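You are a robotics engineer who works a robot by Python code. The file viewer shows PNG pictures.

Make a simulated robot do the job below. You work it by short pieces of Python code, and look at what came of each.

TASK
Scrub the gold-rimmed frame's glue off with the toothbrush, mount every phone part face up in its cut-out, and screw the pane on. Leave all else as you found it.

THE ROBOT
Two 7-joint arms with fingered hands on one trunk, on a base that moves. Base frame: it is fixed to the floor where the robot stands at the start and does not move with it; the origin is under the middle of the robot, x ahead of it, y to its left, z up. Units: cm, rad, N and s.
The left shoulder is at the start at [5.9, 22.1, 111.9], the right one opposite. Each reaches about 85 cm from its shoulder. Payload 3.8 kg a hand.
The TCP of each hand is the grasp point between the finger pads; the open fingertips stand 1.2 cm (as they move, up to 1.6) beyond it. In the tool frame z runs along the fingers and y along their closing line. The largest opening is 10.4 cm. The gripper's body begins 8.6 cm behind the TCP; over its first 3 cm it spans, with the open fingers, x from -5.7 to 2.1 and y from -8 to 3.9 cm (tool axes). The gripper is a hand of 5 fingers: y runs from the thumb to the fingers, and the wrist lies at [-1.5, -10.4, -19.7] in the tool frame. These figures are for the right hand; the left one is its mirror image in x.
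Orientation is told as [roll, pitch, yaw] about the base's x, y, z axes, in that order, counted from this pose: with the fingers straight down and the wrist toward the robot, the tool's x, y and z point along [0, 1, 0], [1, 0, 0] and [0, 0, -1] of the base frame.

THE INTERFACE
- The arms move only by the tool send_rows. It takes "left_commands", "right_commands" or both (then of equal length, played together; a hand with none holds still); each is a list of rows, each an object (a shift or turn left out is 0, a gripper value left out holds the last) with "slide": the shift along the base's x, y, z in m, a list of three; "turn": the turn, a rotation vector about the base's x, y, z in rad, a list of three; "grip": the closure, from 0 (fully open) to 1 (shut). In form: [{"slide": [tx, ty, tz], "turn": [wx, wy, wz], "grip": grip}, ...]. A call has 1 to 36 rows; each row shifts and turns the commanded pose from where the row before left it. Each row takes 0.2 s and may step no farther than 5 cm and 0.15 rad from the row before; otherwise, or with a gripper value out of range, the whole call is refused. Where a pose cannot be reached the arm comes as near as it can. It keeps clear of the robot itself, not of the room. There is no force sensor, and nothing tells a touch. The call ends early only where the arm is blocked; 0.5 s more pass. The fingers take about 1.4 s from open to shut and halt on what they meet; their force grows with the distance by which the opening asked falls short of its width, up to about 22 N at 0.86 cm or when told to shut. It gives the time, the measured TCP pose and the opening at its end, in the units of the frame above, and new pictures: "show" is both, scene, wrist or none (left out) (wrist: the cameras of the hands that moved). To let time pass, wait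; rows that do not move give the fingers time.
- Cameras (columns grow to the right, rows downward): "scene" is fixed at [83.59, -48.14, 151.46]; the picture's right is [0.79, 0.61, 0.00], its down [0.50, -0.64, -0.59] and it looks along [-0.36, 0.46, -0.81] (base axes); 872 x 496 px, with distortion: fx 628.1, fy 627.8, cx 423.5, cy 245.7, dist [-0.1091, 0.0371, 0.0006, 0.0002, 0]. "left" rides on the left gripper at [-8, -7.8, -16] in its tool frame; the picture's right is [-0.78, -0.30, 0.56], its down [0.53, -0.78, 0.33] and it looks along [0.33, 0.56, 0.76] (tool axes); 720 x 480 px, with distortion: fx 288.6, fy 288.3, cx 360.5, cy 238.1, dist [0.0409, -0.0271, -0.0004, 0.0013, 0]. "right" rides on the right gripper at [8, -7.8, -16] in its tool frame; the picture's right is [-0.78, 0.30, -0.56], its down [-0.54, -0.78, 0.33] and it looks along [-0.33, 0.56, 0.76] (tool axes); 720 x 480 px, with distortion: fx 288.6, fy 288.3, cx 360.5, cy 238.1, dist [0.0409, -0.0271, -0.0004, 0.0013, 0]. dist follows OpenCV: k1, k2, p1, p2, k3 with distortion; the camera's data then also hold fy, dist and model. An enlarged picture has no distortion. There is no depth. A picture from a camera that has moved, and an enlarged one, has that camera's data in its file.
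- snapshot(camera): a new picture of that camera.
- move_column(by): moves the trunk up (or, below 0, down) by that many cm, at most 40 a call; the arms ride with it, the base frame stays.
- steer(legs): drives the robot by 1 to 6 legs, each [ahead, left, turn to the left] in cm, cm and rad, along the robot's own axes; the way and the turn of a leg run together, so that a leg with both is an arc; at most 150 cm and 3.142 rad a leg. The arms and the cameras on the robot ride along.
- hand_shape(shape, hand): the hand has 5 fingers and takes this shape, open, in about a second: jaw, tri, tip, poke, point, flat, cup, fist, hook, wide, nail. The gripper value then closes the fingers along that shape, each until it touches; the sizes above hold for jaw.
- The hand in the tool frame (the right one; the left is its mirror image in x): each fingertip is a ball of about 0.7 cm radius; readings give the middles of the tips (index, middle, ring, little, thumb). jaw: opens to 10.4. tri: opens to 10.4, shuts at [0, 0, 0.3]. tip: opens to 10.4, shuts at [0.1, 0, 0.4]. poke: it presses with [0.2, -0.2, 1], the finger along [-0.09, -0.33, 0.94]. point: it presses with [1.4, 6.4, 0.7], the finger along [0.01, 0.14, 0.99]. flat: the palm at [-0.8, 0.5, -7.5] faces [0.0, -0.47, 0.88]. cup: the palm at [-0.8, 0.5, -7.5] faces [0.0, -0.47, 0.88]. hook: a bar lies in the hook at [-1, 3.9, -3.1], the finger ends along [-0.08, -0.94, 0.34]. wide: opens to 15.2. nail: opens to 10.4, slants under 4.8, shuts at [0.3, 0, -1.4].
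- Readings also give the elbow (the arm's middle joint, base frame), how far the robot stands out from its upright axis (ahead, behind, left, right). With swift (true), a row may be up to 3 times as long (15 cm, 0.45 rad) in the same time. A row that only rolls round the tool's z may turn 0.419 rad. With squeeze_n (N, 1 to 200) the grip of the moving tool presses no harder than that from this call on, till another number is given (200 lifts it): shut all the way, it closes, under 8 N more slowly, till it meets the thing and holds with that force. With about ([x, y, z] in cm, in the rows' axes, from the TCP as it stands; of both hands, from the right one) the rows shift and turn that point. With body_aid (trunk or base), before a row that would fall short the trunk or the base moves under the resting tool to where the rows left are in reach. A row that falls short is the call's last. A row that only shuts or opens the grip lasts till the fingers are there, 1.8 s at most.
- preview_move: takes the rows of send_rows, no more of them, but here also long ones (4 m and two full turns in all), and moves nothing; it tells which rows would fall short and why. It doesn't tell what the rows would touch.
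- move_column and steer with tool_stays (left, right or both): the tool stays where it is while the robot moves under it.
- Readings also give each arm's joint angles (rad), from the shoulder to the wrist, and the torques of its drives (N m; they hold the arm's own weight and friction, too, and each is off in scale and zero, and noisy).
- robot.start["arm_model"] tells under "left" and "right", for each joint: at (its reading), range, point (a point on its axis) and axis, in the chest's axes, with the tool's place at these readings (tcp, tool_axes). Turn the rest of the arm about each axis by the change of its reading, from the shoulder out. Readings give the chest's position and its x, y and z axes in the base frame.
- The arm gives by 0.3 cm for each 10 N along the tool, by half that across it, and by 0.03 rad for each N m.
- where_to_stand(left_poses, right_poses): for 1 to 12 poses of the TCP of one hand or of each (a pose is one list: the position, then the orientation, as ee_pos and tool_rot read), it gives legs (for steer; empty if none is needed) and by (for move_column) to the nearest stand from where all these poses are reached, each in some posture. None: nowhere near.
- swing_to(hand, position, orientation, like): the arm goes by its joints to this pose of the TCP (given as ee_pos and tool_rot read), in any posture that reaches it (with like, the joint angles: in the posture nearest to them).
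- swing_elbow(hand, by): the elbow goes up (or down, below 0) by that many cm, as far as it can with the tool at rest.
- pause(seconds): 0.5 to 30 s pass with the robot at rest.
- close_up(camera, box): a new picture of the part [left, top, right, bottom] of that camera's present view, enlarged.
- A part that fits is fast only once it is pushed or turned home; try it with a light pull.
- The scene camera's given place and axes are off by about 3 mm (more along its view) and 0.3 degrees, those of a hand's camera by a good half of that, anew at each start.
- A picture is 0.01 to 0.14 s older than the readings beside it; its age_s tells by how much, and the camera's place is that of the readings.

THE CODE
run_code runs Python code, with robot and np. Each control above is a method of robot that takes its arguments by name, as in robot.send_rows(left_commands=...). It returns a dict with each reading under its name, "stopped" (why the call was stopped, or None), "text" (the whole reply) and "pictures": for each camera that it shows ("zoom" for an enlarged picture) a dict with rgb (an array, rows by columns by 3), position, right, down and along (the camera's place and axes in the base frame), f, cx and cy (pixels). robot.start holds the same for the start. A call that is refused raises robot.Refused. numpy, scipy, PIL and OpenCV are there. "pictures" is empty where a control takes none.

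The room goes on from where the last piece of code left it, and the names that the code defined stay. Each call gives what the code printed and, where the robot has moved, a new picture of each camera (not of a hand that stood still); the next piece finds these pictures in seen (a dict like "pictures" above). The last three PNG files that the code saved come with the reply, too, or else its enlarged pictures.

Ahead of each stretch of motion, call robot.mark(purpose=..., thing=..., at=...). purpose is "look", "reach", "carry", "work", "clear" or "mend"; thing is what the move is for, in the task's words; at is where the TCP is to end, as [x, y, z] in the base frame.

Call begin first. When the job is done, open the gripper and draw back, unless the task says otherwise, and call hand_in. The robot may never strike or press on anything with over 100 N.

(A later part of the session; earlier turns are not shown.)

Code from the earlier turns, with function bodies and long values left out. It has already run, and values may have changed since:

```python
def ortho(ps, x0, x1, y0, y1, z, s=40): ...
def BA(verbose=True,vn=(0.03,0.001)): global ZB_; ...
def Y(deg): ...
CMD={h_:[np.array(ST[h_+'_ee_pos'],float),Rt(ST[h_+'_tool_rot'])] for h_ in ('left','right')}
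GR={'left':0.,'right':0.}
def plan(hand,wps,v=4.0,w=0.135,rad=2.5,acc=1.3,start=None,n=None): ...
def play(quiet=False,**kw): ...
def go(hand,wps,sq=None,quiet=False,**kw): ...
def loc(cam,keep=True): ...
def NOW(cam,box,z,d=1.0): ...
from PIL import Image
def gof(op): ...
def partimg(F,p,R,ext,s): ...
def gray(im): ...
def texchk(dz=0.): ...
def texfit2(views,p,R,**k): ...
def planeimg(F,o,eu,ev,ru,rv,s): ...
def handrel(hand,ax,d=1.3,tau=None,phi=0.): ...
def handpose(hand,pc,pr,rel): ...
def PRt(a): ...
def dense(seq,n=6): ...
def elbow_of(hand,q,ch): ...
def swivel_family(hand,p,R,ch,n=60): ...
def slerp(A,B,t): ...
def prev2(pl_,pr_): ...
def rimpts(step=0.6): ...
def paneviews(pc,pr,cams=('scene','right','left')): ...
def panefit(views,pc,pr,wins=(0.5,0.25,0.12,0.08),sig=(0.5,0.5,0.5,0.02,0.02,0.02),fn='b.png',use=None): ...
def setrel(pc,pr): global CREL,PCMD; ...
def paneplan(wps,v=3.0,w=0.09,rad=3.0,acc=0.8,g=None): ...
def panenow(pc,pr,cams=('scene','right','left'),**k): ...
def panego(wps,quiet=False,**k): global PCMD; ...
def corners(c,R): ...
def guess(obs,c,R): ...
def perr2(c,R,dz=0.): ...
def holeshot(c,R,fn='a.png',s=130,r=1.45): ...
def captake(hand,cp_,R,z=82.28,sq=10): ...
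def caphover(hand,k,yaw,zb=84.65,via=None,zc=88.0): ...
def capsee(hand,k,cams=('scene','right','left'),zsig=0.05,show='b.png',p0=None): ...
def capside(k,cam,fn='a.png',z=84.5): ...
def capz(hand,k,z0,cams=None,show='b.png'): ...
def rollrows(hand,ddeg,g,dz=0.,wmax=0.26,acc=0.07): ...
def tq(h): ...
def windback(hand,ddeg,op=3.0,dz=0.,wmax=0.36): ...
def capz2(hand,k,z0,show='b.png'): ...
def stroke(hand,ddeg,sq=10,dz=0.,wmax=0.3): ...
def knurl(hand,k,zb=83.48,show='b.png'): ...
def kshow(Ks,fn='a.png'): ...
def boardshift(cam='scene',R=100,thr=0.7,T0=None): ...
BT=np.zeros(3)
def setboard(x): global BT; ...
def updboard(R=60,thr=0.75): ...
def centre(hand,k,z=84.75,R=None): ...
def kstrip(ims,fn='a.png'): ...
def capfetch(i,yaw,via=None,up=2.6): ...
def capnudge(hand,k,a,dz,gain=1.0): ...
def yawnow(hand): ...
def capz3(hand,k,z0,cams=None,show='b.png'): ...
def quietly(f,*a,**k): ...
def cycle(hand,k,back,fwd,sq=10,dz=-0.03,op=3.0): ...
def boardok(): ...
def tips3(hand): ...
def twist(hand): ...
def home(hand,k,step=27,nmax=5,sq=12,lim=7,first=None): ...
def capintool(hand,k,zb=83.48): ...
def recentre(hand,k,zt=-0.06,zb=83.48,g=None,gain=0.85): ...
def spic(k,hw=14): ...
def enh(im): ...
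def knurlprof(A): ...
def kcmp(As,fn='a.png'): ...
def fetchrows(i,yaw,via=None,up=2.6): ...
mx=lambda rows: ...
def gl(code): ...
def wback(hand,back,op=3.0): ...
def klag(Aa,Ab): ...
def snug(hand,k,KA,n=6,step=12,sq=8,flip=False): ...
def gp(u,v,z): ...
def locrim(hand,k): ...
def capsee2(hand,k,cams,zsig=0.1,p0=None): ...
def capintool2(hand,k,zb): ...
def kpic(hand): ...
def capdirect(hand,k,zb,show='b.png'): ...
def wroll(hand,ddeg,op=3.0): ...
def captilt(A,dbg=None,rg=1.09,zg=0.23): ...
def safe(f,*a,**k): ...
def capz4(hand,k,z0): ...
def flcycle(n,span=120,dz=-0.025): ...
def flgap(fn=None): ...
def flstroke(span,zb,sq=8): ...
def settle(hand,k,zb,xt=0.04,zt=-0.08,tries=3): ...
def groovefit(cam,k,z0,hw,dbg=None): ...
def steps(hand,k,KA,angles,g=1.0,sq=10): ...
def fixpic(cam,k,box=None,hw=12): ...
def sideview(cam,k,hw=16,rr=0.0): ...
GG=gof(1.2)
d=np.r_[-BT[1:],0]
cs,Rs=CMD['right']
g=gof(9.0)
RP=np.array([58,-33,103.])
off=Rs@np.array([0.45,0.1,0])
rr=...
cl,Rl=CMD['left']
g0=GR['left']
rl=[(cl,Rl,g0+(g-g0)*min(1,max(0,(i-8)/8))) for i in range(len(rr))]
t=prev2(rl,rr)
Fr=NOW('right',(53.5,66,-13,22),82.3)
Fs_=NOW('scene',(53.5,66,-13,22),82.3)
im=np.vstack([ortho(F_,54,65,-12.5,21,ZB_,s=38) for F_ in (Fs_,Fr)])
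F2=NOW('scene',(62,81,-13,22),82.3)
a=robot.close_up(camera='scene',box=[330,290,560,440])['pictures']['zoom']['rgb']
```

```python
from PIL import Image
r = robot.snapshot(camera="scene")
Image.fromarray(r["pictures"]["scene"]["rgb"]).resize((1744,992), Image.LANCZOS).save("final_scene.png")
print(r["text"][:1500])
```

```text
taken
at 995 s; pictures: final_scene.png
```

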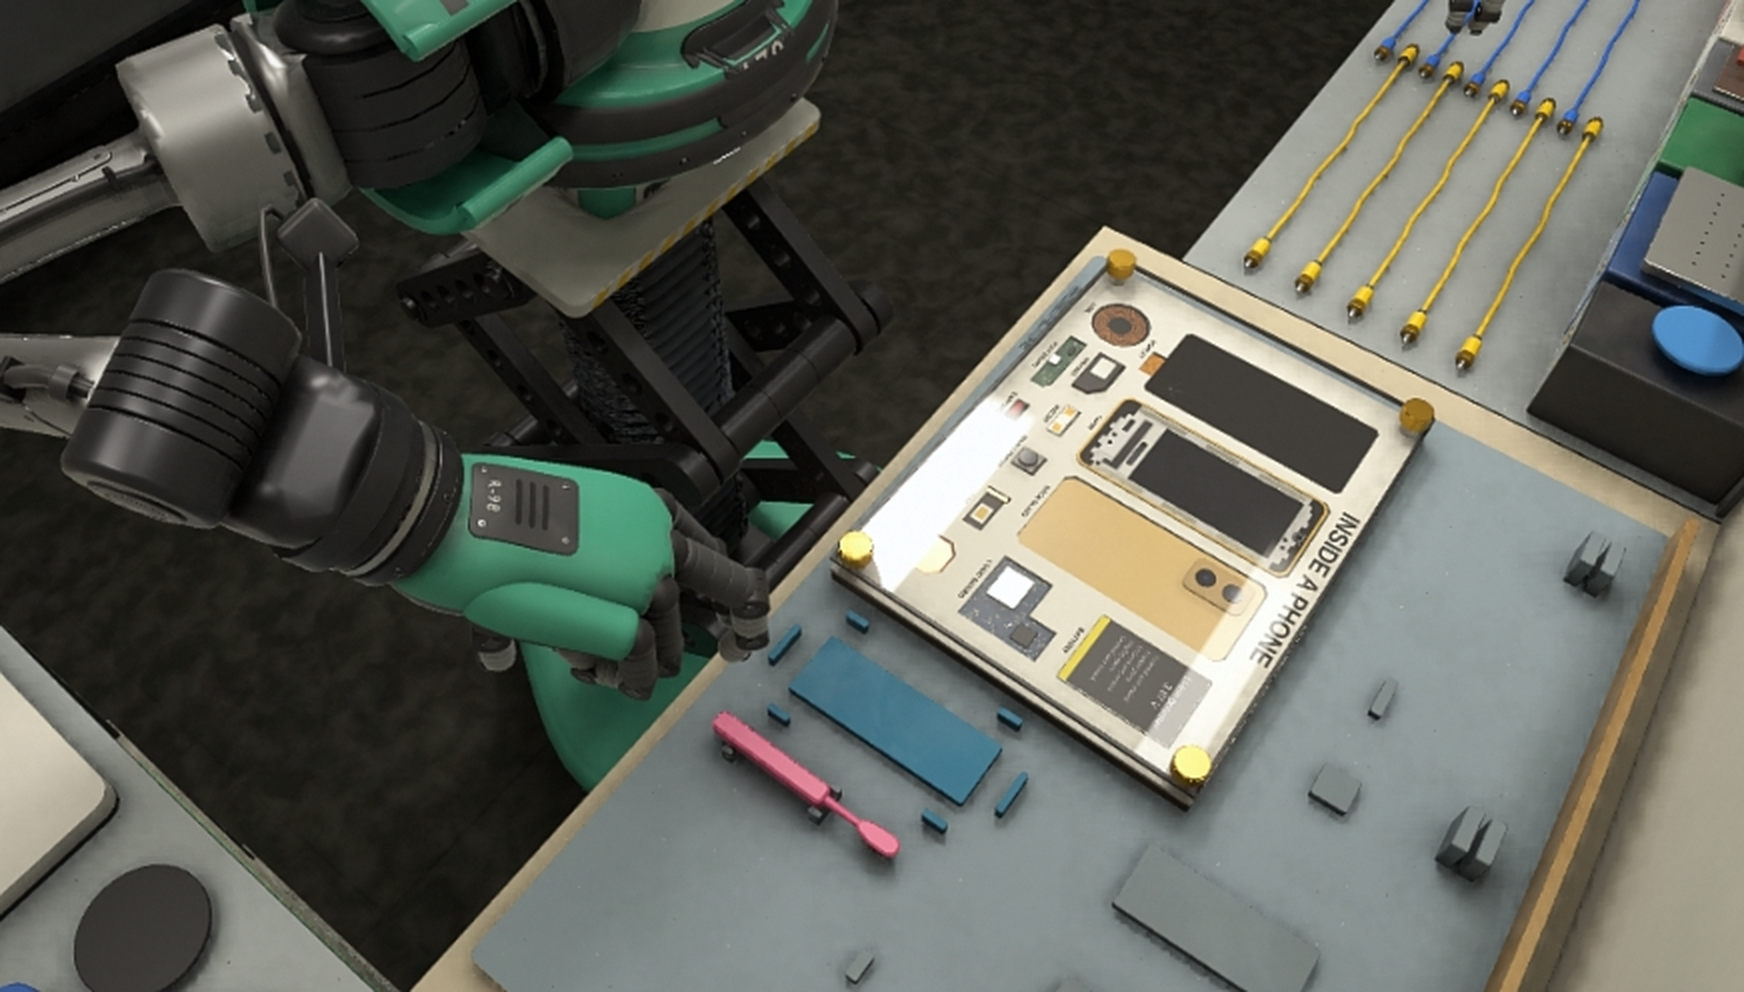

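Request:
hand_in()

```text
Handed in.
```

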